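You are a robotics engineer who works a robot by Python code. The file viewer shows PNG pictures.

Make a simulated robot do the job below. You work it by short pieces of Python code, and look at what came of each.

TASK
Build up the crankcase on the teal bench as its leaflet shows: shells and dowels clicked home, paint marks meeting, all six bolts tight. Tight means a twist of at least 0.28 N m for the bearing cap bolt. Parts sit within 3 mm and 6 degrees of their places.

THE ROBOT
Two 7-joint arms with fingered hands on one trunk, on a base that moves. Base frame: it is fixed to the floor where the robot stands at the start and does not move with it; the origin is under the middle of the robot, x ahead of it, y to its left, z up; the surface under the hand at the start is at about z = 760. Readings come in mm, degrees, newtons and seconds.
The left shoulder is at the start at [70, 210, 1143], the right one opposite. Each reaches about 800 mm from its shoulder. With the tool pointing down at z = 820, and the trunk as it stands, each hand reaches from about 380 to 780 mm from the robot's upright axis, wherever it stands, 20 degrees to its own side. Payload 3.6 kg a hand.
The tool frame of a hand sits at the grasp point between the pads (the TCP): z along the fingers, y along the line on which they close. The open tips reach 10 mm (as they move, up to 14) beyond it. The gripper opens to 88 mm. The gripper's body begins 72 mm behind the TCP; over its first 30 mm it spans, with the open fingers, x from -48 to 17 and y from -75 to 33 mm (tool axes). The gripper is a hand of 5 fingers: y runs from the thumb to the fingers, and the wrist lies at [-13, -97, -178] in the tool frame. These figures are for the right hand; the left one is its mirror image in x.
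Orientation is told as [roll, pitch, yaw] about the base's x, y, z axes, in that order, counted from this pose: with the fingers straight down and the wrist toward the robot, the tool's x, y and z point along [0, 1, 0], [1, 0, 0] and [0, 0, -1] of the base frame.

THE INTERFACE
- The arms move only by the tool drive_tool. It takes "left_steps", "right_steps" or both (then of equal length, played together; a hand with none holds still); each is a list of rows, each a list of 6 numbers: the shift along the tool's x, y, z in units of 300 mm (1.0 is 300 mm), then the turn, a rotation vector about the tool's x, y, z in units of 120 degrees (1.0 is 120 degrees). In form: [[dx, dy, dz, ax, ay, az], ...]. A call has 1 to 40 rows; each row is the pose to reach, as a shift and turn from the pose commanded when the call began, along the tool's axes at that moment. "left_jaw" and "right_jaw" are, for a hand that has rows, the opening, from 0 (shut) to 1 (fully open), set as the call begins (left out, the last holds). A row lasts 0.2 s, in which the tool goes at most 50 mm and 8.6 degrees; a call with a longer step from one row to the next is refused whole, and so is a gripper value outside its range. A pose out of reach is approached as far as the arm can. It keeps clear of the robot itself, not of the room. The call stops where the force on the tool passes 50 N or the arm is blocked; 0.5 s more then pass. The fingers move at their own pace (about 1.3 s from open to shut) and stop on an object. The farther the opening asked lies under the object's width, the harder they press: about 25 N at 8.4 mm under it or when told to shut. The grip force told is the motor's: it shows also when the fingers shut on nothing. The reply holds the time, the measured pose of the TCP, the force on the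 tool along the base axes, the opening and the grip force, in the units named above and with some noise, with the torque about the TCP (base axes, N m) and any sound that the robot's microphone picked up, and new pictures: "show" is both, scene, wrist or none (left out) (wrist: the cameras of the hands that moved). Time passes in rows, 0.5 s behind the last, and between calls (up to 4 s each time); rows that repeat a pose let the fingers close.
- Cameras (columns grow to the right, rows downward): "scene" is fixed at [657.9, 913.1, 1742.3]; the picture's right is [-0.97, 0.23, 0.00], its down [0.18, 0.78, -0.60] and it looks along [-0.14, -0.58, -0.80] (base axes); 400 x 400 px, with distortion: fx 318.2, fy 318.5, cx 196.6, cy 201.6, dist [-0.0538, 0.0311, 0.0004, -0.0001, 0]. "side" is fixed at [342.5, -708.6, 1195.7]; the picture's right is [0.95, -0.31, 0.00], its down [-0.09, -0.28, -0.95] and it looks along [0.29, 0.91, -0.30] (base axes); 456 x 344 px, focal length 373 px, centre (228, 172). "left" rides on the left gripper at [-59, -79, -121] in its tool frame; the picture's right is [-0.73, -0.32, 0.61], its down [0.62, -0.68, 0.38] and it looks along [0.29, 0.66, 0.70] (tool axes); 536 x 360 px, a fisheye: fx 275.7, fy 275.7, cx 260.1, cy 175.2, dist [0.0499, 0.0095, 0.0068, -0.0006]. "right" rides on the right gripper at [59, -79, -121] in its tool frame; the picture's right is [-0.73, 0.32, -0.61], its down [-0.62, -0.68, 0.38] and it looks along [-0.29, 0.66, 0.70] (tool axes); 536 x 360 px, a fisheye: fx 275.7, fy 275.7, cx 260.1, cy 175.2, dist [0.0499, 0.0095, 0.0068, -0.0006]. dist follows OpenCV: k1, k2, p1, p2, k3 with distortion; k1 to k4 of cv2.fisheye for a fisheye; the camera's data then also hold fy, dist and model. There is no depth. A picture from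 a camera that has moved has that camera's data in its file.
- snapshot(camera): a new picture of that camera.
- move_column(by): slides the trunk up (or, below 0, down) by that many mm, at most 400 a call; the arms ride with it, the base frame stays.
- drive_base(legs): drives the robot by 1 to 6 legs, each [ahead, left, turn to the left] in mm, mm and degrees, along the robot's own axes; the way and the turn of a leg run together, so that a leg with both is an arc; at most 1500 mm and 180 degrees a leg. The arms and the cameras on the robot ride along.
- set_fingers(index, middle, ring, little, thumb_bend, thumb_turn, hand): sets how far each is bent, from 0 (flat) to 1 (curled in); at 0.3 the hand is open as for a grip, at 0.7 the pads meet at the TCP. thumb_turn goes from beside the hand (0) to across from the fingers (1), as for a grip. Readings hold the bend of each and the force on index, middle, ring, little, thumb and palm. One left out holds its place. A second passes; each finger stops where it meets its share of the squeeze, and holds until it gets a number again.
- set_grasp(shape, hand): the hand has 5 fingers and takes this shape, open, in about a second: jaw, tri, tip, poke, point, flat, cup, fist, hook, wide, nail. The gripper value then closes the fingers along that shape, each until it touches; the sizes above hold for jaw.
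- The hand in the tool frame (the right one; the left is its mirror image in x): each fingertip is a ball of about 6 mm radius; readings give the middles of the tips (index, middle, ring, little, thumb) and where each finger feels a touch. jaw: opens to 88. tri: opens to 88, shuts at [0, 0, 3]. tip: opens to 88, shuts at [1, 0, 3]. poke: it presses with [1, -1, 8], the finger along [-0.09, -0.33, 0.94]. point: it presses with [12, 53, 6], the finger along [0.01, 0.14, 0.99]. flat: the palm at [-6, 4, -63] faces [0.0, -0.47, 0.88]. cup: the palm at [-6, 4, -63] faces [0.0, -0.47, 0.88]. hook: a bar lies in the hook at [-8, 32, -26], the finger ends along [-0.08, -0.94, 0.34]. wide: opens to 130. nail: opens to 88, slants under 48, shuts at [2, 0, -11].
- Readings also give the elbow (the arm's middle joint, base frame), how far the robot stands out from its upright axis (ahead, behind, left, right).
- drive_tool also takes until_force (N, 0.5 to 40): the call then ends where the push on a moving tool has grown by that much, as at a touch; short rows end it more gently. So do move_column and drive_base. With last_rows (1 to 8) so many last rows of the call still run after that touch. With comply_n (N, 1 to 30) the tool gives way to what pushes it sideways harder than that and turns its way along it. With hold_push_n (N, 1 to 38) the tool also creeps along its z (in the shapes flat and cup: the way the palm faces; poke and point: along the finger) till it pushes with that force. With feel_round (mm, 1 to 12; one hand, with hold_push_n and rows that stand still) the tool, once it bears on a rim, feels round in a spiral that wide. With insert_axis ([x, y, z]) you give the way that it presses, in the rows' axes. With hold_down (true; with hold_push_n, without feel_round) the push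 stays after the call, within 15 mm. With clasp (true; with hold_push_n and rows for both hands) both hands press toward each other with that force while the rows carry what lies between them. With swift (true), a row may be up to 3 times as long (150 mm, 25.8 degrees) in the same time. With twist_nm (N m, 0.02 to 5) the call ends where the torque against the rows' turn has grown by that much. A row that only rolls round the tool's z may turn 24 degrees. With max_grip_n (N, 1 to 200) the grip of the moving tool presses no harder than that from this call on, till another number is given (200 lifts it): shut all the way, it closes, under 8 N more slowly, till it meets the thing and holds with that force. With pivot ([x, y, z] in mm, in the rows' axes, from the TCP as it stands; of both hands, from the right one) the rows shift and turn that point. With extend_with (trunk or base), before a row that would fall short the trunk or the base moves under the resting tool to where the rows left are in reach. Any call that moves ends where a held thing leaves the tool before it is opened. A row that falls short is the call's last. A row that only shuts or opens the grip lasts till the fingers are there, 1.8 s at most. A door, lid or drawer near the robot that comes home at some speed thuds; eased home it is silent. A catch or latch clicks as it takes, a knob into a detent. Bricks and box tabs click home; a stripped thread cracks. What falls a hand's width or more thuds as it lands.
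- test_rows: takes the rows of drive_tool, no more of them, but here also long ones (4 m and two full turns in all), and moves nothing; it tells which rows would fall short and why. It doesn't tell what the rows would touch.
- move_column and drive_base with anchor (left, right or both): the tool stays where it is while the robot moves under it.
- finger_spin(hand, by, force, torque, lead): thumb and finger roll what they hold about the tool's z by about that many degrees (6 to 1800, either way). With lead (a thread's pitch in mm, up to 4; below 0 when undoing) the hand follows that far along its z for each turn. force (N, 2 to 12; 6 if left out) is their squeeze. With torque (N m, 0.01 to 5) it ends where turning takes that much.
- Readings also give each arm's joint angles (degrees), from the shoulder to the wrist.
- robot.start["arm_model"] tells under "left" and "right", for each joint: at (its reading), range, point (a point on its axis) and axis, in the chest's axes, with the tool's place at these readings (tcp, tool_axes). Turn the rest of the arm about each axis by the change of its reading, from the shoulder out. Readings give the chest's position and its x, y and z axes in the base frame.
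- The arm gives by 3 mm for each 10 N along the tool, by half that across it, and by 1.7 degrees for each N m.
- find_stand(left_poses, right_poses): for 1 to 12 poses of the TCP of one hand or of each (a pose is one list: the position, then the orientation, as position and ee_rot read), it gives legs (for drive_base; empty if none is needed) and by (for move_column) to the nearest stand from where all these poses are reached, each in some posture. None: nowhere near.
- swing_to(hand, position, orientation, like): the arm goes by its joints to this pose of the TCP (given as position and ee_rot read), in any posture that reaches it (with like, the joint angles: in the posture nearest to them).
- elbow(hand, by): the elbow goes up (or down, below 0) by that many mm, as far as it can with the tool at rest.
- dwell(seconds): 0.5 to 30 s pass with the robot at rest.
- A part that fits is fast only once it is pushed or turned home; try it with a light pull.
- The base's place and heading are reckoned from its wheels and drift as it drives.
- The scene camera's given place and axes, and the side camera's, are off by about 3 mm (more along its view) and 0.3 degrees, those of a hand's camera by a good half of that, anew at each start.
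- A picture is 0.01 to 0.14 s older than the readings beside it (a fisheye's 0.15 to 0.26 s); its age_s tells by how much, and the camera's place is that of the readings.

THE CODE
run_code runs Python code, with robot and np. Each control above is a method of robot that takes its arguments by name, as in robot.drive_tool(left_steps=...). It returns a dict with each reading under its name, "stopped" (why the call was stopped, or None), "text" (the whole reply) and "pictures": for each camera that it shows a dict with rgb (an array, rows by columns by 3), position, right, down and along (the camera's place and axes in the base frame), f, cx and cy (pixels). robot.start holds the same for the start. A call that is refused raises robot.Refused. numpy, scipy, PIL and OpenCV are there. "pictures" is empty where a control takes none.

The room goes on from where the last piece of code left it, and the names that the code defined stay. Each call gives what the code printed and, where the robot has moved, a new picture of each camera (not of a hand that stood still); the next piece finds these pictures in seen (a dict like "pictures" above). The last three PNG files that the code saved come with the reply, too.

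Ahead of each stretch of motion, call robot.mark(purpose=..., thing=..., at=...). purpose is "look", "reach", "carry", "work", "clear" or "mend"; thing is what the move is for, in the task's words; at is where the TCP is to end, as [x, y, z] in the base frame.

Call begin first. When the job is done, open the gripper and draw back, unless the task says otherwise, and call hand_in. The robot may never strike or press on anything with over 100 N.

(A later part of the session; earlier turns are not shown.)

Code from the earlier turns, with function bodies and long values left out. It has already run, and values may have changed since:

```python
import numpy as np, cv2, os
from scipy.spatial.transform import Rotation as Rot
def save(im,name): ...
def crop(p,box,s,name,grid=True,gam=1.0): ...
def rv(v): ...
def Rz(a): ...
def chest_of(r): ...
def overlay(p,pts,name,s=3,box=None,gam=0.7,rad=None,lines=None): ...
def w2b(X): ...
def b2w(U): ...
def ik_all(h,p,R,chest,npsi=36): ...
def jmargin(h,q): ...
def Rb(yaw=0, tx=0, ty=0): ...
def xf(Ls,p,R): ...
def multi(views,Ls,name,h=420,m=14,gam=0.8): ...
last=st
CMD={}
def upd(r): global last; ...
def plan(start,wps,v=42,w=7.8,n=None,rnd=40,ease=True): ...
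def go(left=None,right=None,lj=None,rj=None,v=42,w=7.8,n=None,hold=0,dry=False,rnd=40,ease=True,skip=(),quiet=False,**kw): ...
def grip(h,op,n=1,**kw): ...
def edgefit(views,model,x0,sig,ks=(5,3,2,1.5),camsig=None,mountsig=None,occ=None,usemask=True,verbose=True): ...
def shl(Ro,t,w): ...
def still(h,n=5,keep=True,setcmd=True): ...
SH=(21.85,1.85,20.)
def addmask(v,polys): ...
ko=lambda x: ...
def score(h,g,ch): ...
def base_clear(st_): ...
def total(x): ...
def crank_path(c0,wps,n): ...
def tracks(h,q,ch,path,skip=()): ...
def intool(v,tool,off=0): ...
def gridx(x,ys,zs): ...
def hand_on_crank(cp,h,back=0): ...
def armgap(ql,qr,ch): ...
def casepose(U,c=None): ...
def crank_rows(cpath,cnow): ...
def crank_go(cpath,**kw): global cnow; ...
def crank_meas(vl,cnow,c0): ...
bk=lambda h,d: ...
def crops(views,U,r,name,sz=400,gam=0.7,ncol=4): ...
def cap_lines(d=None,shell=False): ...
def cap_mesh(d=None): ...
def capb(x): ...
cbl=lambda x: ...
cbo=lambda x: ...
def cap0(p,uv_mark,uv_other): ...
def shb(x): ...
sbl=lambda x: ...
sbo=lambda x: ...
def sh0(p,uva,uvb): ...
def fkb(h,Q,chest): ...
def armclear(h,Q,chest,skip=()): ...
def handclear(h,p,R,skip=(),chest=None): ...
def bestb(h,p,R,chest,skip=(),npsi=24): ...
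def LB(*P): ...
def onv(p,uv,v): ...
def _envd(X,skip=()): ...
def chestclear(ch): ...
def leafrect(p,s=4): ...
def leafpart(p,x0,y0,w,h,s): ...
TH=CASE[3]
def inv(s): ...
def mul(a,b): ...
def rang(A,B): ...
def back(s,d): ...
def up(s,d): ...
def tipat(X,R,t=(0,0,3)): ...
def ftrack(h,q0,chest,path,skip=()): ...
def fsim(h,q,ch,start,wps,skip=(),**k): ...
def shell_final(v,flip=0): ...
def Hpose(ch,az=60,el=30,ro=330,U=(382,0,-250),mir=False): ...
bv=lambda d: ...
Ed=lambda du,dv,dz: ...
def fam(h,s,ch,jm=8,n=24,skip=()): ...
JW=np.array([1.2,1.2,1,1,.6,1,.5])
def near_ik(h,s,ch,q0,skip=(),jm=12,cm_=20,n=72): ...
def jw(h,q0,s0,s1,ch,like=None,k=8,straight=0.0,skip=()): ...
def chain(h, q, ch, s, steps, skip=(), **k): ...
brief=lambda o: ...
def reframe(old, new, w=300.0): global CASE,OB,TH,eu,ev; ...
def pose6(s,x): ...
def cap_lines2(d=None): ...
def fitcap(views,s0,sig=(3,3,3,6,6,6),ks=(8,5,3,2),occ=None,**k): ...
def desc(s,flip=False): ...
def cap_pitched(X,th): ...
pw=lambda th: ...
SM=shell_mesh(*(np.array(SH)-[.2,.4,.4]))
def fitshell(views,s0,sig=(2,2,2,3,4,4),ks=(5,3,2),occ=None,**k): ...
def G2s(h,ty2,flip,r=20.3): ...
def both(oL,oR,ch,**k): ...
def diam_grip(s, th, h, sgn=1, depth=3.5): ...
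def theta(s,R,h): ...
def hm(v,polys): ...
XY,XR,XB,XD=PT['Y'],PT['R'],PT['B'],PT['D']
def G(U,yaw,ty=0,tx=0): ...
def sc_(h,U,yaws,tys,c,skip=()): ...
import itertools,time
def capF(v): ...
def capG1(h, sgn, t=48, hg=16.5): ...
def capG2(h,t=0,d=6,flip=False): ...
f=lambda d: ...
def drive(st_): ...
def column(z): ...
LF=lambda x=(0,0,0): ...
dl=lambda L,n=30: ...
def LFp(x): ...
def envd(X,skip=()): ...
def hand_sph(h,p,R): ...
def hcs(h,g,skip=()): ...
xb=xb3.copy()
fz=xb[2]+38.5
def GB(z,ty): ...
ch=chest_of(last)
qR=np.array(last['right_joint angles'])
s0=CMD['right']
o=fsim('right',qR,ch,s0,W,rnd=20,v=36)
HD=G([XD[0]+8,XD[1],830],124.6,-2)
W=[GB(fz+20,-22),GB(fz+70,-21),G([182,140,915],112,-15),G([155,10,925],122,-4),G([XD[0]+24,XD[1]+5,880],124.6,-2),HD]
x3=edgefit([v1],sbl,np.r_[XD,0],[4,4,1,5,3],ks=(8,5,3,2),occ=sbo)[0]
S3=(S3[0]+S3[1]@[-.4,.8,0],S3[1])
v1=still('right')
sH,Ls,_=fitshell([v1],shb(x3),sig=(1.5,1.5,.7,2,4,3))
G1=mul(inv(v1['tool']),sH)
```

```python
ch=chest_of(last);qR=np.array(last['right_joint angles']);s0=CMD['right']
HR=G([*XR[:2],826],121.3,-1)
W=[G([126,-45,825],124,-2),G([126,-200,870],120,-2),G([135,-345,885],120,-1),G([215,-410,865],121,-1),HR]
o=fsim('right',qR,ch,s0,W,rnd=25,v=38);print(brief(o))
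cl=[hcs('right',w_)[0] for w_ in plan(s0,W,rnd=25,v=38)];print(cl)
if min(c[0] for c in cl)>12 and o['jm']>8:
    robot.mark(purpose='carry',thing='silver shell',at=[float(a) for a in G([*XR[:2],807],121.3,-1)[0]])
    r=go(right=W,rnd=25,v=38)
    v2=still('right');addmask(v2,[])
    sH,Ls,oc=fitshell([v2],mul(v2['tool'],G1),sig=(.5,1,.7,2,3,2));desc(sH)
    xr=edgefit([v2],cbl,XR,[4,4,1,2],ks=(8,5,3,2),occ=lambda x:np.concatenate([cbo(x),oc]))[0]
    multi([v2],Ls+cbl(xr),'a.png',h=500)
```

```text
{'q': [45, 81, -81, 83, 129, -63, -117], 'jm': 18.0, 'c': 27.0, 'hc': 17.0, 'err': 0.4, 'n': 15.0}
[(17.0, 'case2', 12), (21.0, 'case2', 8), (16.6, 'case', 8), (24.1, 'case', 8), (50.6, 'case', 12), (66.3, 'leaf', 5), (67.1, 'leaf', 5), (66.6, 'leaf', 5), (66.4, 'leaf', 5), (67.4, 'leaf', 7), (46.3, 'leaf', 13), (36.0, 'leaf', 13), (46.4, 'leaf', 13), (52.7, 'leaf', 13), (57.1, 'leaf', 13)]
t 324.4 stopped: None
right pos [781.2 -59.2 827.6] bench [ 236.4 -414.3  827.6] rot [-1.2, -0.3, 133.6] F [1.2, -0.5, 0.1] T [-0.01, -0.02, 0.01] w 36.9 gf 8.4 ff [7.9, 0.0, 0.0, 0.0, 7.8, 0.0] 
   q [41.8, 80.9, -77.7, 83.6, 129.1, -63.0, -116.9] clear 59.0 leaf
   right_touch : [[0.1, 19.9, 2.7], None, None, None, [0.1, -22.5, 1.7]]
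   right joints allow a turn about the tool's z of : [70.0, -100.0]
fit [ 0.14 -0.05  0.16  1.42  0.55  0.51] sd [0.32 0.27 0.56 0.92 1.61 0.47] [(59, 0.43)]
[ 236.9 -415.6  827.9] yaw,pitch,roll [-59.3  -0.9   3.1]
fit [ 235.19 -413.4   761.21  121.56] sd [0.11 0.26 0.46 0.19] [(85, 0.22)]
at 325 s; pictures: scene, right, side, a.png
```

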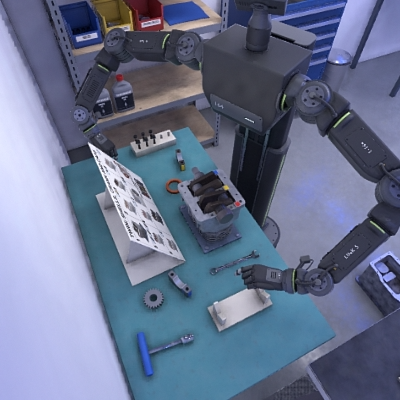

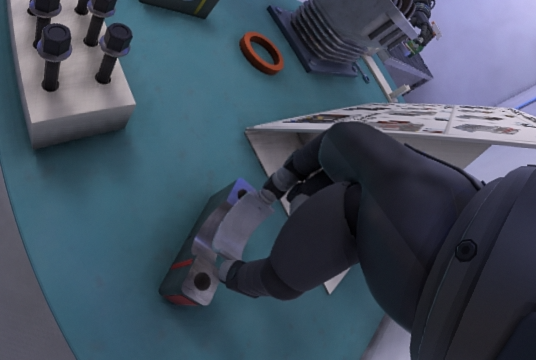

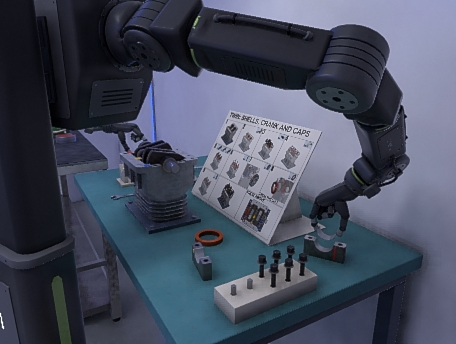

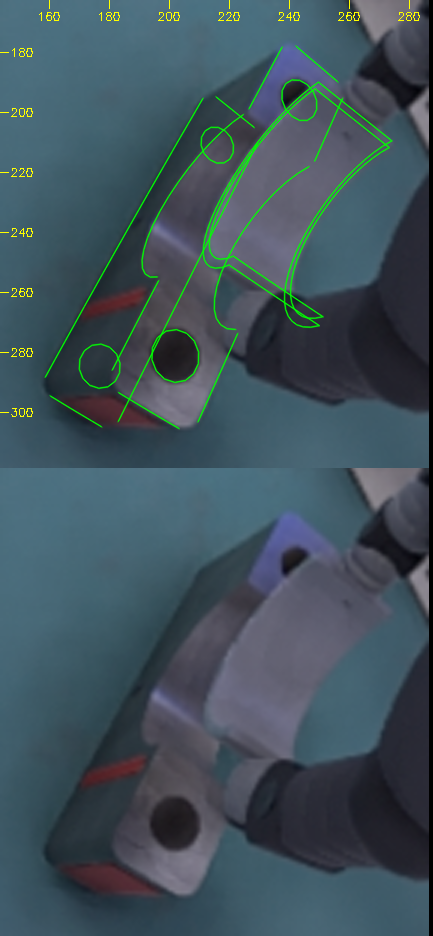

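```python
G1=mul(inv(v2['tool']),sH);print(G1[0])
R=Rb(xr[3]+.6,0,-.5);T=tipat(b2w([xr[0],xr[1],xr[2]+38.5+10.8]),R,G1[0]);print(w2b(T[0]))
r=go(right=[up(T,8),T],v=7,rnd=4)
r=grip('right',0.54)
v3=still('right');addmask(v3,[])
capS=capb(np.r_[xr]);S0=(capS[0],Rz(TH+xr[3]))
sH,Ls,oc=fitshell([v3],S0,sig=(.5,2,.7,2,8,2));desc(sH)
xr3=edgefit([v3],cbl,xr,[3,3,1,2],ks=(5,3,2,1.5),occ=lambda x:np.concatenate([cbo(x),oc]))[0]
save(crop(v3,(140,165,310,325),6,None,gam=.55),'a.png')
```

```text
[ 0.78244572 -1.10868226 -0.52621356]
[ 235.26712039 -412.0452714   809.98577921]
t 326.2 stopped: None
right pos [779.4 -55.6 810.3] bench [ 235.4 -410.4  810.3] rot [-0.6, 0.0, 134.6] F [0.1, 0.3, 1.0] T [0.02, 0.01, 0.03] w 36.9 gf 7.6 ff [9.8, 0.0, 0.1, 0.0, 8.1, 0.1] 
   q [46.6, 78.9, -84.9, 81.7, 129.8, -61.9, -118.4] clear 59.0 leaf
   right_touch : [[0.3, 20.2, 4.2], None, None, None, [0.5, -22.0, 2.3]]
   right joints allow a turn about the tool's z of : [70.0, -100.0]
t 327.4 stopped: None
right pos [778.5 -56.8 809.1] bench [ 234.3 -411.3  809.1] rot [-0.5, 0.1, 134.6] F [0.4, 0.0, 0.8] T [-0.01, -0.04, 0.03] w 47.0 gf 0.2 ff [0.0, 0.1, 0.1, 0.0, 0.7, 0.0] 
   q [46.6, 78.9, -85.0, 81.8, 129.8, -61.8, -118.4] clear 59.0 leaf
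   tips [[-0.3, 30.2, 2.6], [-7.4, -1.3, -48.8], [-21.1, -4.0, -55.0], [-31.1, -5.6, -59.3], [-1.1, -30.7, 1.4]] bend [0.48, 1.0, 1.0, 1.0, 0.49, 1.0]
   left_mean force : [0.12, 0.15, 0.01]
   right_mean force : [0.45, -0.04, 1.38]
   right_touch : [None, None, None, None, [-4.5, -33.9, 8.9]]
   right joints allow a turn about the tool's z of : [70.0, -100.0]
fit [ 0.06  2.49 -0.16 -0.42  4.44 -0.7 ] sd [0.3  0.27 0.56 0.81 0.97 0.43] [(76, 0.41)]
[ 233.  -414.7  799.5] yaw,pitch,roll [120.8   4.4  -0.4]
fit [ 235.78 -413.69  761.75  121.51] sd [0.15 0.29 0.6  0.21] [(64, 0.18)]
at 328 s; pictures: scene, right, side, a.png
```

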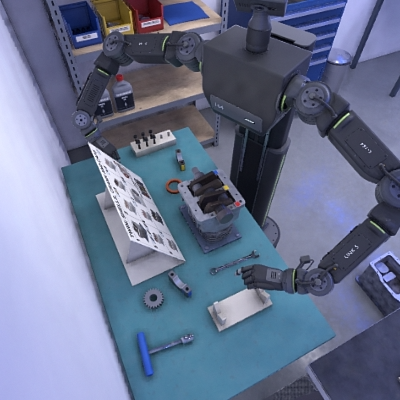

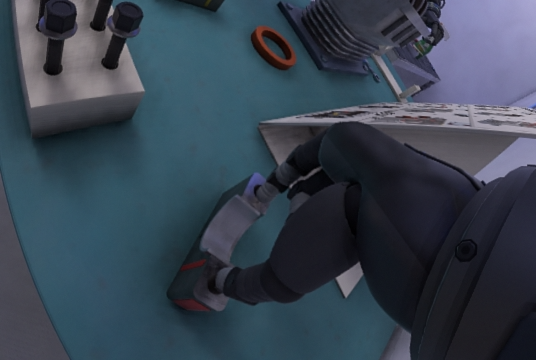

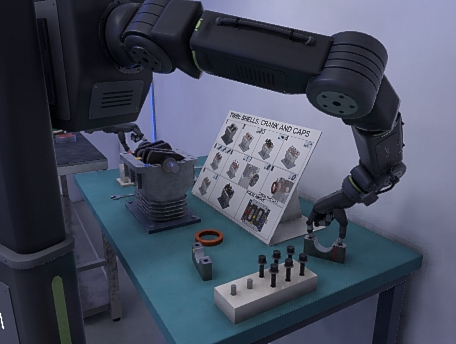

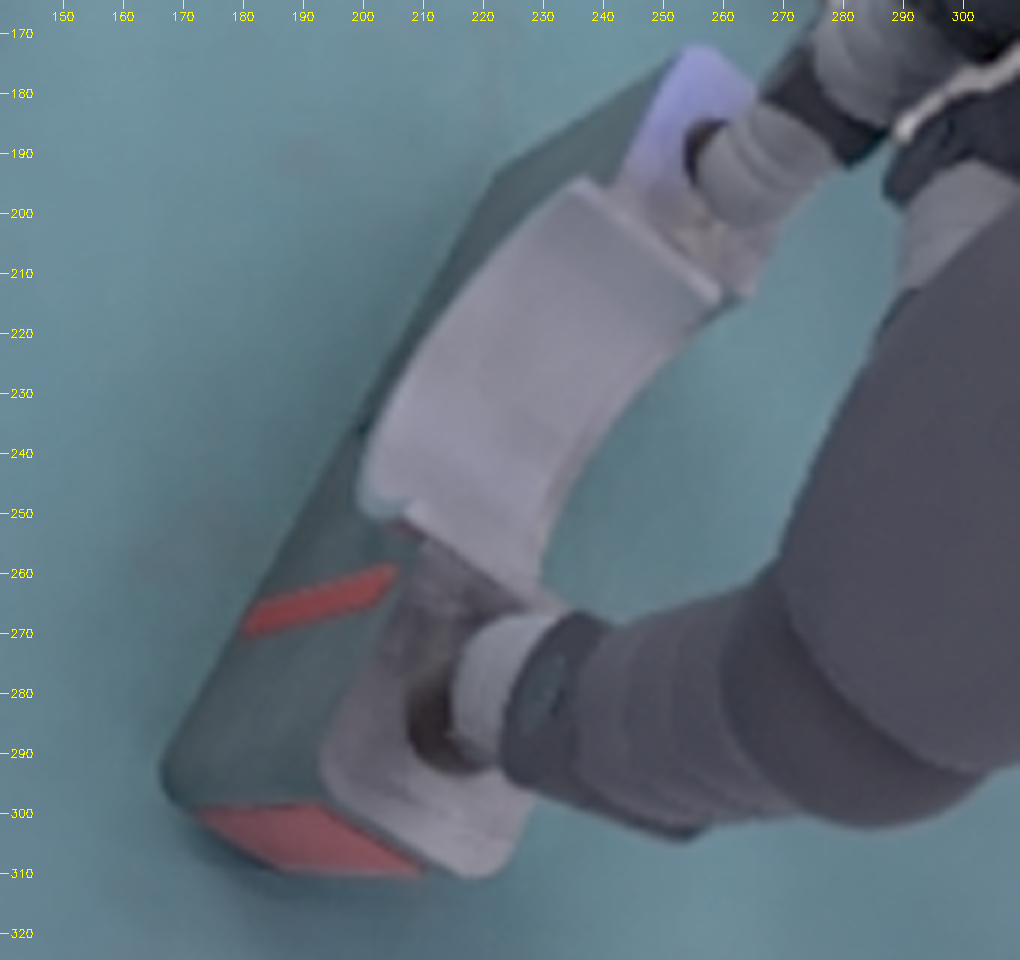

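```python
xr=xr3.copy();fz=xr[2]+38.5
def GR(z,dx=0,ty=0): 
    g=G([xr[0],xr[1],z],xr[3],ty);return (g[0]+g[1]@[dx,1.0,0],g[1])
robot.mark(purpose='work',thing='silver shell',at=[float(a) for a in GR(fz-3.5,16.5)[0]])
r=go(right=[GR(fz+12),GR(fz+12,23)],v=9,rnd=3,quiet=True)
r=go(right=[GR(fz-3.5,23),GR(fz-3.5,17.2)],rj=0.335,v=4,rnd=2)
v4=still('right');addmask(v4,[]);save(crop(v4,(170,165,340,325),6,None,gam=.55),'a.png');print(last['right_fingertips'],last.get('right_touch'),last['right_mean force'])
```

```text
t 331.2 stopped: None
right pos [766.5 -69.2 798.6] bench [ 219.9 -420.9  798.6] rot [0.1, -0.1, 134.1] F [-0.2, -0.2, -0.5] T [0.04, 0.01, -0.01] w 30.7 gf 0.1 ff [0.0, 0.0, 0.1, 0.0, 0.1, 0.1] 
   q [43.9, 79.9, -85.2, 82.5, 130.8, -60.1, -119.9] clear 65.0 bench
   right joints allow a turn about the tool's z of : [90.0, -110.0]
[[0.2, 20.7, 2.9], [-7.0, -3.2, -39.7], [-20.2, -5.9, -46.5], [-30.0, -7.2, -51.8], [1.0, -21.2, 2.5]] None [0.08, -0.1, -0.08]
at 332 s; pictures: scene, right, side, a.png
```

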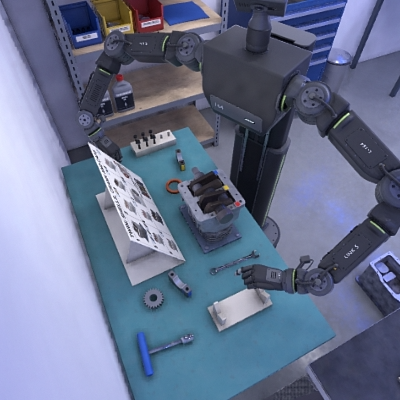

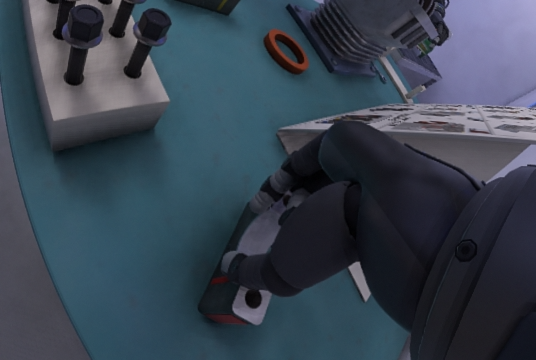

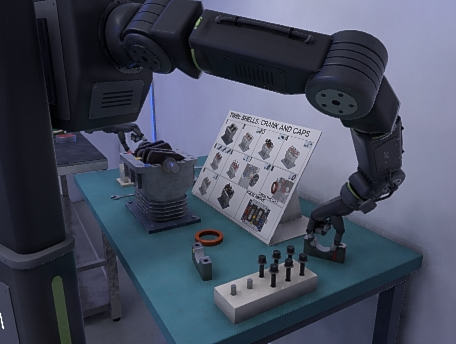

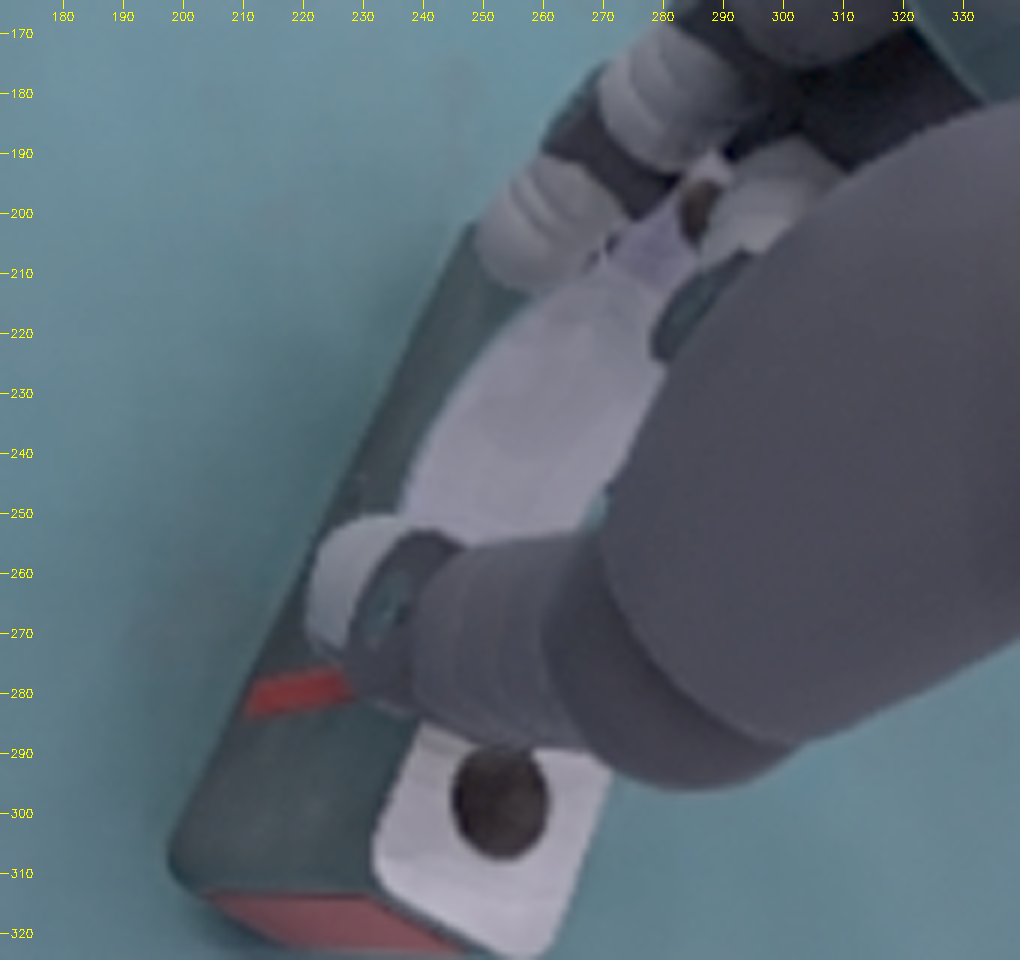

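```python
hm(v4,[[(246,150),(246,212),(262,215),(272,205),(290,190),(276,215),(280,228),(262,252),(218,248),(218,285),(275,292),(536,360),(536,100)]])
xr4=edgefit([v4],cbl,xr,[1.5,1.5,.5,.5],ks=(4,3,2,1.5),occ=lambda x:np.concatenate([cbo(x),oc]))[0]
c0=(capb(xr4)[0],Rz(TH+xr4[3]))
m=lambda x:xf(shl(*SH),c0[0]+c0[1]@[0,x[0],0],c0[1]@rv([0,x[1],0]))
o_=lambda x:SM@(c0[1]@rv([0,x[1],0])).T+c0[0]+c0[1]@[0,x[0],0]
for d0 in (0,1.5): xo=edgefit([v4],m,[d0,3],[2,3],ks=(3,2,1.5),occ=o_)[0]
print('tool in cap',mul(inv(c0),v4['tool'])[0])
multi([v4],m(xo)+cbl(xr4),'a.png',h=600)
```

```text
fit [ 235.45 -413.29  761.94  121.75] sd [0.19 0.26 0.43 0.24] [(54, 0.26)]
fit [0.77 3.36] sd [0.19 1.26] [(25, 0.44)]
fit [0.81 3.32] sd [0.19 1.24] [(25, 0.47)]
tool in cap [ 0.98680246 16.78980441 -0.97514486]
at 332 s; pictures: a.png
```

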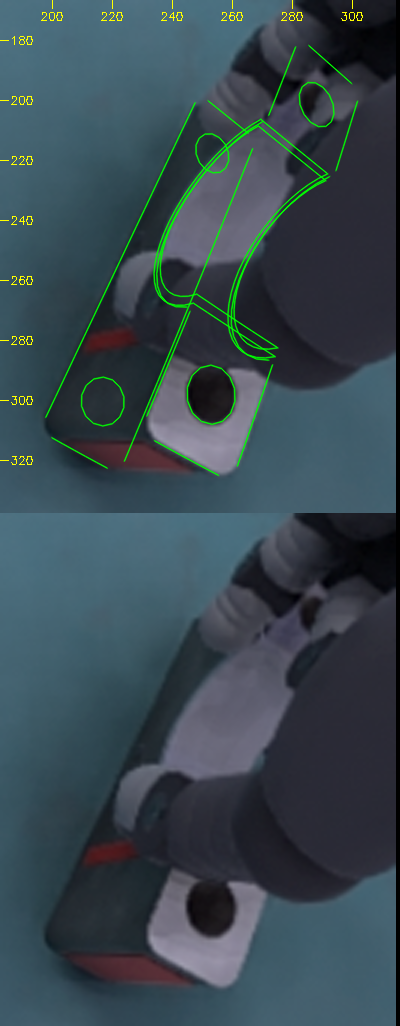

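```python
xr=xr4.copy();fz=xr[2]+38.5
r=go(right=[GR(fz-3.5,16.2),GR(fz-2,20),GR(fz+14,19),GR(fz+14,0)],v=8,rnd=2,quiet=True)
r=go(right=[GR(fz+4,0)],v=2.5,until_force=3,ease=False)
v4=still('right');addmask(v4,[]);save(crop(v4,(140,165,310,325),6,None,gam=.55),'a.png');print(last['right_fingertips'],last.get('right_touch'),last['right_mean force'])
```

```text
t 335.2 stopped: stopped in row 4 (right hand): the force on the tool changed by as much as was asked; the commanded pose now lies on the row's line, as far along as the tool got
right pos [779.  -57.5 809.5] bench [ 234.6 -412.1  809.5] rot [0.1, -0.1, 134.1] F [0.4, -0.1, -0.3] T [0.02, 0.02, 0.0] w 30.7 gf 0.0 ff [0.1, 0.0, 0.0, 0.1, 0.0, 0.0] 
   q [45.2, 78.9, -83.2, 81.7, 129.3, -62.5, -117.3] clear 60.0 leaf
   right joints allow a turn about the tool's z of : [70.0, -100.0]
   stopped in row 4 (right hand) : the force on the tool changed by as much as was asked; the commanded pose now lies on the row's line, as far along as the tool got
[[-1.1, 20.5, 2.9], [-7.0, -3.2, -39.7], [-20.2, -5.9, -46.5], [-30.0, -7.2, -51.8], [1.0, -21.2, 2.5]] None [0.07, 0.32, -0.01]
at 336 s; pictures: scene, right, side, a.png
```

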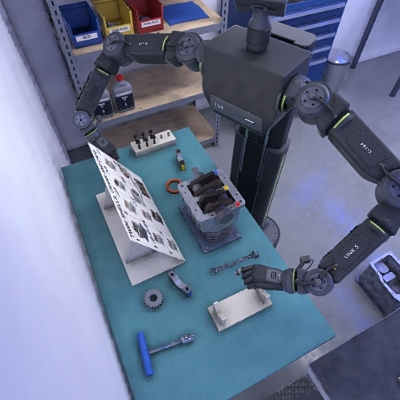

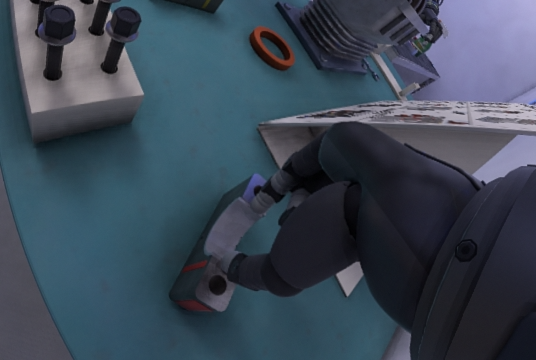

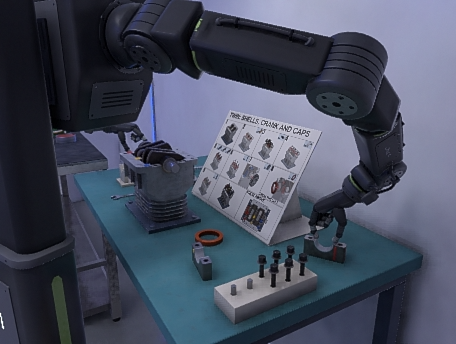

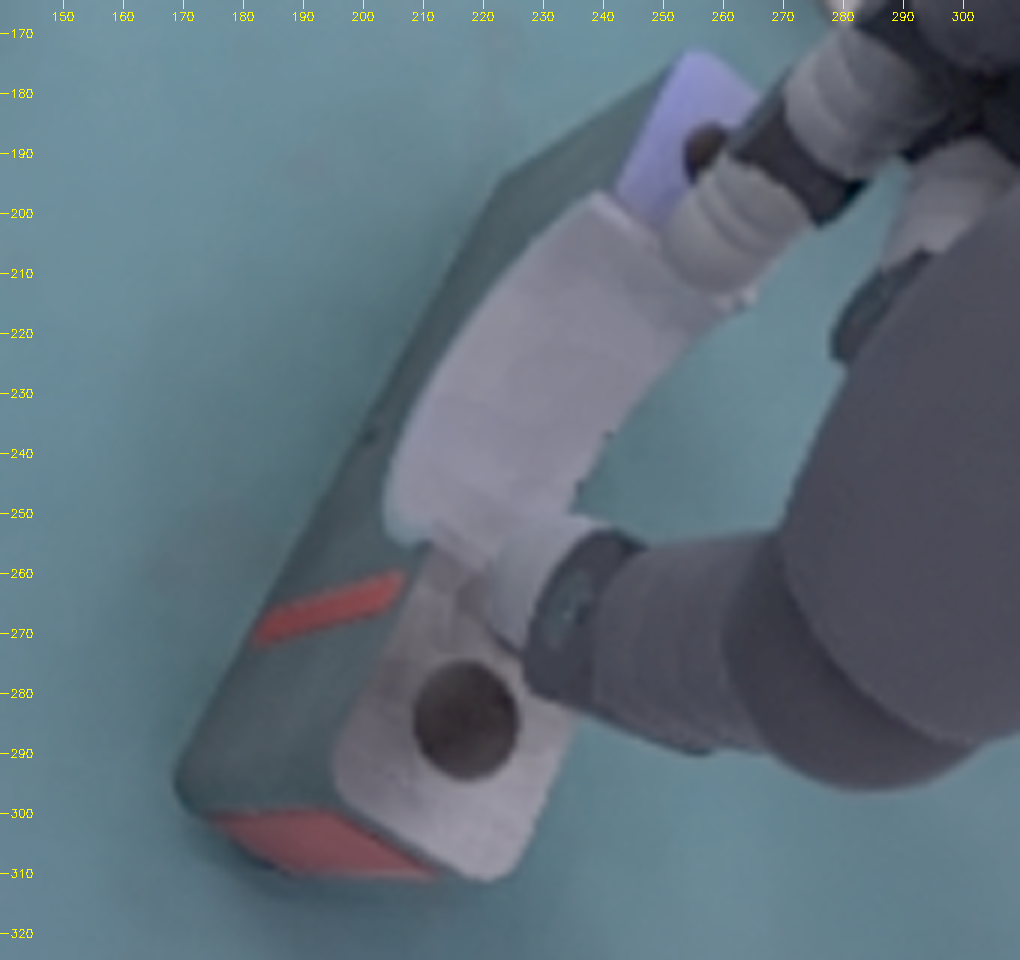

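```python
r=go(right=[GR(fz+10)],rj=0.0,v=3,hold=1,max_grip_n=5,quiet=True)
r=go(right=[GR(fz-19)],v=4,until_force=8,ease=False)
v4=still('right');save(crop(v4,(140,140,320,325),5,None,gam=.55),'a.png')
```

```text
t 339.3 stopped: stopped in row 8 (right hand): the force on the tool changed by as much as was asked; the commanded pose now lies on the row's line, as far along as the tool got
right pos [779.1 -57.8 793.2] bench [ 234.6 -412.4  793.2] rot [0.0, 0.4, 134.1] F [0.6, 0.6, 2.7] T [-0.03, -0.03, 0.03] w 0.1 gf 5.6 ff [0.0, 0.0, 0.0, 0.0, 0.0, 0.0] 
   q [43.4, 76.7, -82.9, 79.0, 129.3, -61.2, -119.0] clear 59.0 bench
   right joints allow a turn about the tool's z of : [70.0, -100.0]
   heard : snap
   stopped in row 8 (right hand) : the force on the tool changed by as much as was asked; the commanded pose now lies on the row's line, as far along as the tool got
at 340 s; pictures: scene, right, side, a.png
```

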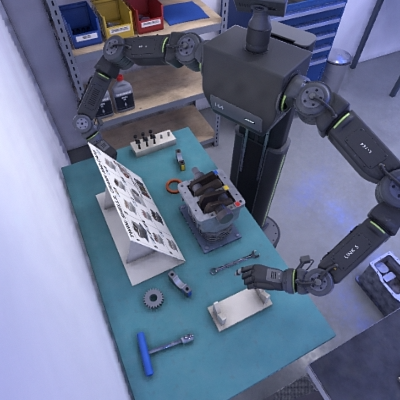

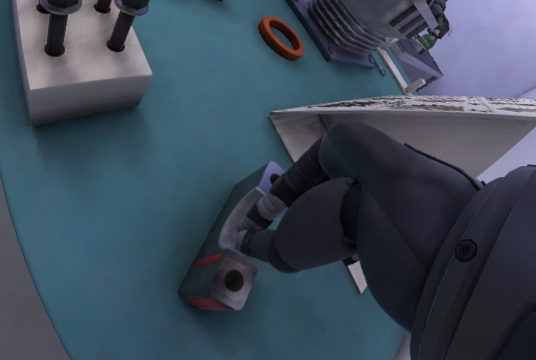

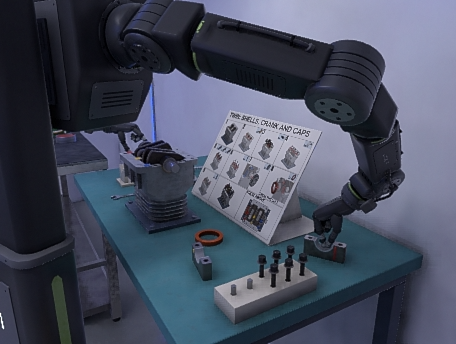

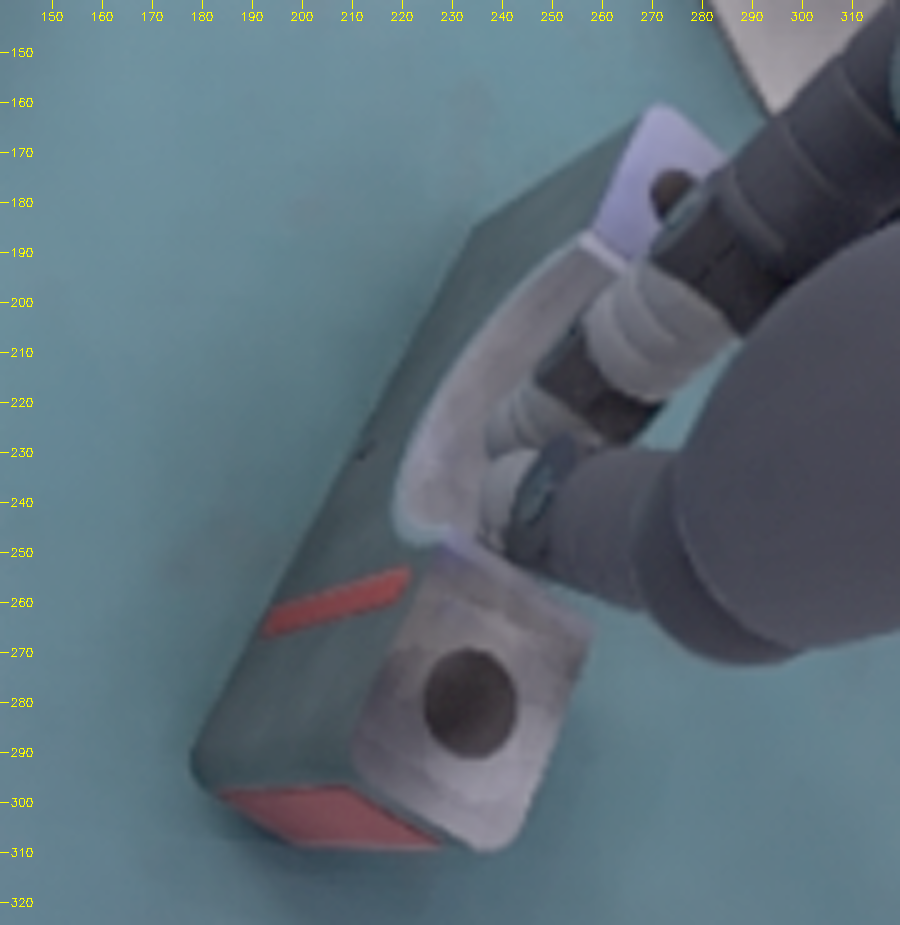

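```python
XR=np.r_[xr[:2],760,xr[3]]
st0=w2b(chest_of(last)[0]);c14=(np.r_[chest_of(last)[0][:2],1400],chest_of(last)[1]);c12=chest_of(last)
def goodQ(h,s,ch,jm=10,cm=15,n=24,skip=()):
    Q=ik_all(h,*s,ch,n)
    if not len(Q): return Q,np.zeros(0)
    m=np.minimum(jmargin(h,Q),Q[:,3]-12);Q=Q[m>jm];m=m[m>jm]
    if not len(Q): return Q,m
    c=armclear(h,Q,ch,skip);return Q[c>cm],m[c>cm]
print('pick red');Qp=fam('right',mul(capb(XR),capG1('right',1)),c12)
print('place red');Qf=fam('left',mul(capF(75),capG2('left')),c14,skip=('crk','crk2'))
print('pick yellow +');fam('right',mul(capb(XY),capG1('right',1,35)),c14);print('pick yellow -');fam('right',mul(capb(XY),capG1('right',-1)),c14);print(last['right_joint angles'],last['left_joint angles'],JW)
```

```text
pick red
    [  65   80 -136   83 -148  -47  140] elbow [ 125. -510.  -50.]
    [ -31   45   17   83  117  -62 -162] elbow [ -16. -435. -195.]
    [ -26   36   25   83  104  -71 -158] elbow [ -15. -402. -227.]
    [  65   80 -136   83   32   47  -40] elbow [ 125. -510.  -50.]
    [  1  82 -61  83  11  43 -27] elbow [  83. -511.  -69.]
    [-29  74 -20  83 -10  43 -12] elbow [  46. -504.  -95.]
    [-35  65  -3  83 -31  47   1] elbow [  16. -488. -126.]
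    [-34  55   8  83 -48  53  11] elbow [  -5. -464. -160.]
    [-31  45  17  83 -63  62  18] elbow [ -16. -435. -195.]
    [-26  36  25  83 -76  71  22] elbow [ -15. -402. -227.]
place red
    [ 34  47 -68 105  85 -64 -72] elbow [ 203.  416. -183.]
    [ 51  50 -90 105  94 -51 -72] elbow [ 239.  424. -138.]
    [  68   47 -112  105  104  -39  -75] elbow [275. 416. -94.]
    [  82   41 -132  105  120  -28  -83] elbow [308. 394. -52.]
    [ 34  47 -68 105 -95  64 108] elbow [ 203.  416. -183.]
    [ 51  50 -90 105 -86  51 108] elbow [ 239.  424. -138.]
    [  68   47 -112  105  -76   39  105] elbow [275. 416. -94.]
    [  82   41 -132  105  -60   28   97] elbow [308. 394. -52.]
pick yellow +
    [  44   30 -125   74   91  -66  164] elbow [ 247. -345. -211.]
    [  44   30 -125   74  -89   66  -16] elbow [ 247. -345. -211.]
pick yellow -
    [-46  -7  15  77 134 -35 150] elbow [-133. -179. -232.]
    [-11  41 -88  77 -84 -66  77] elbow [  21. -389. -247.]
    [-23  39 -69  77 -96 -56  77] elbow [ -20. -383. -240.]
    [ -32   34  -51   77 -109  -47   79] elbow [ -59. -366. -235.]
    [ -40   28  -35   77 -125  -38   86] elbow [ -93. -339. -230.]
    [ -45   20  -22   77 -147  -32   98] elbow [-118. -304. -228.]
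    [-48   2   3  77 -22  30 -45] elbow [-139. -222. -229.]
    [-46  -7  15  77 -46  35 -30] elbow [-133. -179. -232.]
    [ -11   41  -88   77   96   66 -103] elbow [  21. -389. -247.]
    [ -23   39  -69   77   84   56 -103] elbow [ -20. -383. -240.]
    [ -32   34  -51   77   71   47 -101] elbow [ -59. -366. -235.]
    [-40  28 -35  77  55  38 -94] elbow [ -93. -339. -230.]
    [-45  20 -22  77  33  32 -82] elbow [-118. -304. -228.]
    [-47  11  -9  77   6  29 -65] elbow [-134. -264. -227.]
[43.3, 76.7, -82.9, 79.1, 129.3, -61.2, -119.0] [49.1, 75.1, -83.7, 88.1, -10.1, 44.4, 65.1] [1.2 1.2 1.  1.  0.6 1.  0.5]
at 340 s; pictures: none, as the robot has not moved
```

```python
rng=np.random.default_rng(1)
def hsearch(h1,h2,pick,place,ch,n=2500,ts=(0,15,30,45),sg=1,t2s=(0,),box=((300,480),(-130,130),(-400,-130))):
    # pick: {t: Q family}, place: {t2: Q family}
    out=[]
    for i in range(n):
        R=Rot.random(random_state=rng).as_matrix()
        if R[2,2]<-.15: continue
        U=np.array([rng.uniform(*b) for b in box]);S=(ch[0]+ch[1]@U,ch[1]@R)
        t2=t2s[rng.integers(len(t2s))];Q2,m2=goodQ(h2,mul(S,capG2(h2,t2)),ch,n=16)
        if not len(Q2): continue
        d2=np.linalg.norm((Q2[:,None]-place[t2][None])*JW,axis=2).min(1)+3*np.maximum(0,30-m2);j=d2.argmin()
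        for t in ts:
            if not len(pick[t]): continue
            Q1,m1=goodQ(h1,mul(S,capG1(h1,sg,t)),ch,n=16)
            if not len(Q1): continue
            d1=np.linalg.norm((Q1[:,None]-pick[t][None])*JW,axis=2).min(1)+3*np.maximum(0,30-m1);k=d1.argmin()
            out.append(dict(cost=d1[k]+d2[j],d1=d1[k],d2=d2[j],U=U,R=R,t=t,t2=t2,q1=Q1[k],q2=Q2[j],m=min(m1[k],m2[j])))
    return sorted(out,key=lambda a:a['cost'])
def pr(o): print(round(o['cost']),round(o['d1']),round(o['d2']),'t',o['t'],o['t2'],'U',o['U'].round(),'back',o['R'][:,2].round(2),'x',o['R'][:,0].round(2),o['q1'].round().astype(int),o['q2'].round().astype(int),round(o['m']))
qR=np.array(last['right_joint angles']);s0=CMD['right'];pick={}
for t in (0,15,30,45):
    g=mul(capb(XR),capG1('right',1,t));o=chain('right',qR,c12,s0,[up(s0,50),back(g,50),g]);print(t,brief(o));pick[t]=o['q'][None] if o['jm']>4 else []
place={t2:goodQ('left',mul(capF(75),capG2('left',t2)),c14,skip=('crk','crk2'))[0] for t2 in (0,)}
t0=time.time();HS=hsearch('right','left',pick,place,c14,n=9000);print(time.time()-t0,len(HS))
for o in HS[:12]: pr(o)
```

```text
0 {'q': [42, 75, -83, 76, 130, -61, -121], 'jm': 18.0, 'c': 103.0, 'hc': 44.0, 'err': 0.8, 'n': 4.0}
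15 {'q': [38, 81, -85, 83, 143, -47, -140], 'jm': 19.0, 'c': 103.0, 'hc': 42.0, 'err': 0.5, 'n': 6.0}
30 {'q': [18, 83, -71, 85, 163, -40, -169], 'jm': 0.0, 'c': 80.0, 'hc': 38.0, 'err': 1.0, 'n': 7.0}
45 {'q': [124, 106, -147, 91, 164, -45, -172], 'jm': 0.0, 'c': 103.0, 'hc': 21.0, 'err': 227.9, 'n': 9.0}
12.074264287948608 1071
166 106 60 t 0 0 U [ 408.   78. -285.] back [0.41 0.9  0.11] x [ 0.02  0.11 -0.99] [  53   34  -91  117   21  -31 -141] [ 52  59 -91  95   5  41 136] 27
167 108 58 t 0 0 U [ 443.   73. -226.] back [0.6  0.65 0.48] x [-0.03  0.61 -0.79] [  30   31  -66  114   15  -13 -132] [ 79  54 -93  97 131 -49  22] 30
172 98 74 t 0 0 U [ 420.  129. -248.] back [0.44 0.9  0.03] x [-0.06  0.07 -1.  ] [  59   23  -88  114   32  -42 -139] [ 59  63 -94  90   5  52 146] 26
172 124 47 t 0 0 U [ 471.   23. -210.] back [0.41 0.74 0.53] x [ 0.54  0.27 -0.8 ] [  29   36  -63  115  -21  -17 -134] [ 73  51 -92  95 -18  36 142] 29
176 119 57 t 15 0 U [ 392.  -84. -307.] back [0.51 0.79 0.33] x [ 0.01  0.38 -0.92] [  44   60  -89  109   -6   21 -122] [  77   35 -117  101   22   12  131] 30
177 117 60 t 15 0 U [ 408.   78. -285.] back [0.41 0.9  0.11] x [ 0.02  0.11 -0.99] [  77   31 -114  110   27   -8 -137] [ 52  59 -91  95   5  41 136] 33
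178 90 89 t 15 0 U [ 476.  -45. -268.] back [-0.5   0.86  0.02] x [ 0.86  0.5  -0.09] [ 41  41 -60  89 131 -43   2] [ 10  21 -41  86   2  49  32] 32
180 132 48 t 15 0 U [ 446.   40. -219.] back [0.32 0.81 0.49] x [ 0.67  0.18 -0.72] [  55   42  -90  116  -35  -17 -124] [ 40  52 -55 100 -36  42 140] 28
180 133 47 t 15 0 U [ 472.  -19. -187.] back [-0.02  0.78  0.63] x [ 0.99 -0.09  0.14] [  2  12 -21 104 134 -27 -16] [ 52  41 -59  95 -35  51  91] 30
180 125 56 t 15 0 U [ 433.  -37. -269.] back [0.64 0.73 0.24] x [ 0.1   0.23 -0.97] [  53   55  -90  118   30   -8 -152] [ 44  34 -62  84 131 -51  -1] 20
181 133 48 t 0 0 U [ 446.   40. -219.] back [0.32 0.81 0.49] x [ 0.67  0.18 -0.72] [  27   35  -65  117  -31  -20 -140] [ 40  52 -55 100 -36  42 140] 27
183 118 65 t 0 0 U [ 474.   73. -275.] back [0.51 0.72 0.47] x [-0.29  0.66 -0.69] [  51   31  -89   92   19   18 -113] [ 75  51 -92  93 119 -46  42] 35
at 340 s; pictures: none, as the robot has not moved
```

```python
def heval(h1,h2,U,R,t,t2,sg,pk,pl,ch):
    S=(ch[0]+ch[1]@U,ch[1]@R);Q2,m2=goodQ(h2,mul(S,capG2(h2,t2)),ch,n=24)
    if not len(Q2): return None
    Q1,m1=goodQ(h1,mul(S,capG1(h1,sg,t)),ch,n=24)
    if not len(Q1): return None
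    d2=np.linalg.norm((Q2[:,None]-pl[None])*JW,axis=2).min(1)+3*np.maximum(0,30-m2);j=d2.argmin()
    d1=np.linalg.norm((Q1[:,None]-pk[None])*JW,axis=2).min(1)+3*np.maximum(0,30-m1);k=d1.argmin()
    gc=60*np.hypot(R[2,1],1.6*R[2,0])
    return dict(cost=d1[k]+d2[j]+gc,d1=d1[k],d2=d2[j],U=U,R=R,t=t,t2=t2,q1=Q1[k],q2=Q2[j],m=min(m1[k],m2[j]),sg=sg)
def hopt(h1,h2,HS,sg,pick,place,ch,top=6,it=250):
    c=[heval(h1,h2,o['U'],o['R'],o['t'],o['t2'],sg,pick[o['t']],place[o['t2']],ch) for o in HS[:150]];c=sorted([o for o in c if o],key=lambda a:a['cost'])[:top];out=[]
    for o in c:
        for i in range(it):
            s=1 if i<it/2 else .4
            U=np.clip(o['U']+rng.normal(0,20*s,3),[320,-130,-380],[490,130,-130]);n=heval(h1,h2,U,rv(rng.normal(0,7*s,3))@o['R'],o['t'],o['t2'],sg,pick[o['t']],place[o['t2']],ch)
            if n and n['cost']<o['cost']: o=n
        out.append(o)
    return sorted(out,key=lambda a:a['cost'])
HR_=hopt('right','left',HS,1,pick,place,c14)
for o in HR_: pr(o)
placeY={0:goodQ('left',mul(capF(0),capG2('left',0)),c14,skip=('crk','crk2'))[0]};HY={}
for sg in (1,-1):
    pk={t:goodQ('right',mul(capb(XY),capG1('right',sg,t)),c14)[0] for t in (0,15,30,45)};print('yellow',sg,{t:len(v) for t,v in pk.items()})
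    H_=hsearch('right','left',pk,placeY,c14,n=5000,sg=sg);HY[sg]=hopt('right','left',H_,sg,pk,placeY,c14,top=4,it=150)
    for o in HY[sg]: pr(o)
```

```text
211 130 40 t 15 0 U [ 489.   17. -170.] back [-0.04  0.67  0.74] x [ 0.99  0.15 -0.08] [ 11  13 -29 100 134 -25   6] [ 47  45 -47 103 122 -47 -52] 30
211 131 40 t 15 0 U [ 480.    7. -172.] back [-0.04  0.66  0.75] x [ 0.98  0.18 -0.11] [ 10  15 -28 101 133 -27  10] [ 46  44 -46 107 115 -45 -45] 31
212 117 47 t 15 0 U [ 490.   -3. -141.] back [-0.14  0.8   0.59] x [ 0.98  0.18 -0.01] [ 21  28 -37 105 134 -20  11] [ 44  45 -46 106 133 -37 -66] 30
212 132 38 t 15 0 U [ 459.   21. -202.] back [0.03 0.68 0.73] x [ 0.98  0.11 -0.15] [  4  14 -30 103 134 -22   3] [ 41  46 -46 105 124 -48 -55] 30
215 119 47 t 15 0 U [ 490.  -41. -168.] back [-0.08  0.78  0.62] x [ 0.95  0.25 -0.19] [ 18  32 -33 104 134 -27  23] [ 43  39 -49 106 117 -31 -45] 30
225 125 49 t 0 0 U [ 483.   18. -133.] back [-0.14  0.83  0.54] x [0.99 0.16 0.01] [ 13  13 -29 102 133 -25   6] [ 41  48 -44 106 -38  39 105] 31
yellow 1 {0: 0, 15: 1, 30: 1, 45: 2}
156 116 28 t 45 0 U [ 461.   29. -313.] back [0.   0.2  0.98] x [ 1.    0.06 -0.01] [ 28  25 -74  75  41  51 109] [ 71  44 -88 102 107 -42 -44] 30
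156 117 32 t 45 0 U [ 446.   49. -285.] back [-0.    0.12  0.99] x [ 0.99  0.14 -0.01] [ 28  24 -74  79  40  50 112] [ 76  48 -88 111  97 -45 -28] 31
163 116 25 t 45 0 U [ 410.  -24. -329.] back [0.06 0.34 0.94] x [ 0.99  0.06 -0.08] [ 33  40 -90  90  57  51  95] [ 64  42 -88 108 104 -32 -40] 30
168 118 33 t 30 0 U [ 457.   28. -255.] back [-0.    0.28  0.96] x [ 0.98  0.19 -0.05] [ 30  26 -74  82  42  51 118] [ 60  47 -67 110  95 -49 -27] 30
yellow -1 {0: 22, 15: 22, 30: 20, 45: 15}
184 53 63 t 45 0 U [ 353.  -17. -380.] back [0.56 0.82 0.13] x [-0.7   0.55 -0.46] [-22  11 -45 110 -89 -43 131] [  66   41 -110   95  132  -32   55] 32
190 67 68 t 0 0 U [ 382. -101. -316.] back [0.02 0.9  0.44] x [-0.99 -0.04  0.12] [-18  13  -7  97 134 -50 -10] [  91   24 -117  112  -92   38   -1] 30
191 69 71 t 15 0 U [ 358.  -84. -345.] back [0.08 0.83 0.54] x [-1.    0.05  0.07] [-22  12  -8  99 132 -46 -20] [  89   23 -117  114  -99   45    0] 30
193 63 80 t 30 0 U [ 321.  -92. -373.] back [0.33 0.75 0.58] x [-0.88  0.47 -0.11] [-36  10 -13 105 -17  32 105] [  83   20 -117  114 -109   48  -20] 30
at 340 s; pictures: none, as the robot has not moved
```

```python
HRed=HR_[1]
CR=capb(np.r_[xr[:2],xr[2]-.7,xr[3]]);g1=mul(CR,capG1('right',1,15));g1=(g1[0]+g1[1]@[0,1.,0],g1[1])
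s0=CMD['right'];pre=back(g1,48);print(w2b(pre[0]),w2b(g1[0]))
K=np.array([[5,78,-25],[-36,72,-35],[0,-72,-25]]);print([round(float(envd(K@g[1].T+g[0])['leaf'].min())) for g in (pre,g1,up(g1,60),up(g1,120),up(g1,170))])
robot.mark(purpose='reach',thing='red bearing cap',at=[float(a) for a in g1[0]])
r=go(right=[up(s0,22),pre],v=20,rnd=10)
r=upd(robot.set_grasp(shape='wide',hand='right'));print(r['right_fingertips'],r['right_gripper_width'])
v1=still('right');addmask(v1,[])
x_=edgefit([v1],cbl,xr,[3,3,1,2],ks=(5,3,2),occ=cbo)[0];multi([v1],cbl(x_),'a.png')
```

```text
[ 222.21241267 -420.3045921   825.80413552] [ 232.77676073 -413.76752206  779.43969586]
[32, 34, 25, 40, 61]
t 341.4 stopped: None
right pos [767.7 -68.5 825.4] bench [ 221.2 -420.5  825.4] rot [-15.1, 0.0, 134.0] F [0.3, -0.4, 0.4] T [0.01, 0.03, -0.04] w 0.1 gf 4.4 ff [0.0, 0.0, 0.0, 0.0, 0.0, 0.1] 
   q [37.8, 89.2, -82.0, 92.7, 141.8, -47.8, -136.5] clear 61.0 block
   right joints allow a turn about the tool's z of : [20.0, -140.0]
[[3.9, 65.7, -5.5], [-9.7, 66.0, -9.1], [-23.8, 66.4, -11.2], [-38.3, 55.5, -20.5], [-1.2, -66.7, -9.3]] 116.8
fit [ 235.95 -413.95  761.89  121.59] sd [0.17 0.29 0.35 0.19] [(111, 0.3)]
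at 343 s; pictures: scene, right, side, a.png
```

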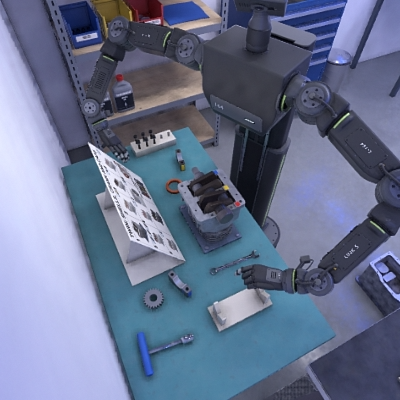

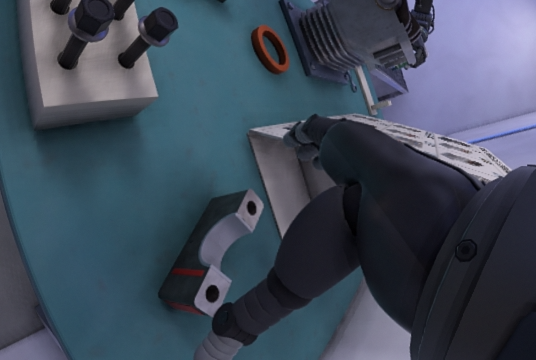

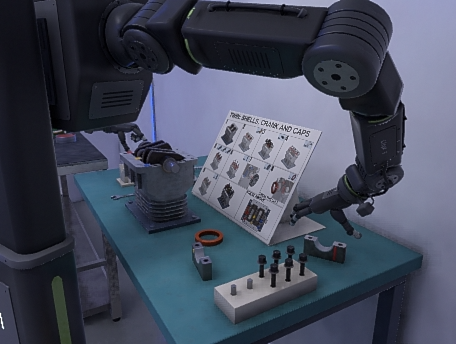

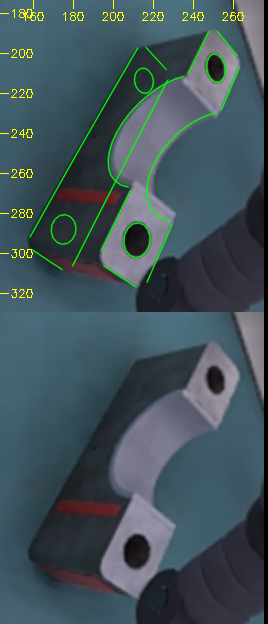

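```python
CR=capb(np.r_[x_[:2],761.3,x_[3]]);g1=mul(CR,capG1('right',1,15));g1=(g1[0]+g1[1]@[0,1.,1.],g1[1])
r=go(right=[g1],rj=0.83,v=16,max_grip_n=200);print(r['right_fingertips'])
r=grip('right',0.55)
v1=still('right');addmask(v1,[])
sC,Ls,_=fitcap([v1],CR,sig=(2,2,2,3,3,3),ks=(5,3,2));desc(sC,True);GC=mul(inv(v1['tool']),sC);print(GC[0]);multi([v1],Ls,'a.png')
```

```text
t 344.8 stopped: None
right pos [777.3 -59.9 777.9] bench [ 232.4 -414.1  777.9] rot [-15.1, -0.1, 134.0] F [0.2, 0.0, 0.0] T [-0.01, 0.0, 0.0] w 109.5 gf 0.1 ff [0.1, 0.0, 0.0, 0.0, 0.5, 0.0] 
   q [35.3, 80.9, -82.3, 83.1, 143.4, -47.2, -140.6] clear 43.0 bench
   right_touch : [None, None, None, None, [-0.9, -44.9, -23.6]]
   right joints allow a turn about the tool's z of : [20.0, -150.0]
[[5.2, 59.4, -3.9], [-9.4, 60.1, -2.1], [-22.3, 60.2, -4.3], [-36.2, 57.4, -23.3], [1.3, -60.8, -4.8]]
t 345.9 stopped: None
right pos [777.5 -61.2 778.6] bench [ 232.4 -415.4  778.6] rot [-15.0, 0.3, 134.0] F [0.9, -1.7, 5.3] T [-0.17, -0.03, 0.06] w 91.3 gf 25.5 ff [4.3, 10.0, 7.6, 0.0, 22.4, 0.0] 
   q [35.4, 81.1, -82.3, 83.3, 143.0, -47.2, -140.2] clear 43.0 bench
   tips [[6.1, 36.3, 6.5], [-10.5, 54.2, 2.3], [-23.8, 52.6, -0.6], [-36.0, 46.1, -15.7], [0.4, -45.8, 0.9]] bend [0.38, 0.28, 0.29, 0.34, 0.38, 0.97]
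   left_mean force : [0.09, 0.07, -0.01]
   right_mean force : [0.5, -0.67, 2.38]
   right_touch : [[1.6, 36.2, 6.7], [-10.1, 49.8, 2.4], [-23.7, 49.4, -14.8], None, [1.4, -39.6, -22.1]]
   right joints allow a turn about the tool's z of : [20.0, -150.0]
fit [-0.99  0.47 -3.9   1.36  2.71  6.21] sd [0.5  0.66 0.9  0.73 0.89 0.65] [(41, 0.2)]
[ 236.9 -414.5  803.7] yaw,pitch,roll [115.3  -2.6   1.5]
[ -9.18392579  -1.17062944 -23.17950089]
at 346 s; pictures: scene, right, side, a.png
```

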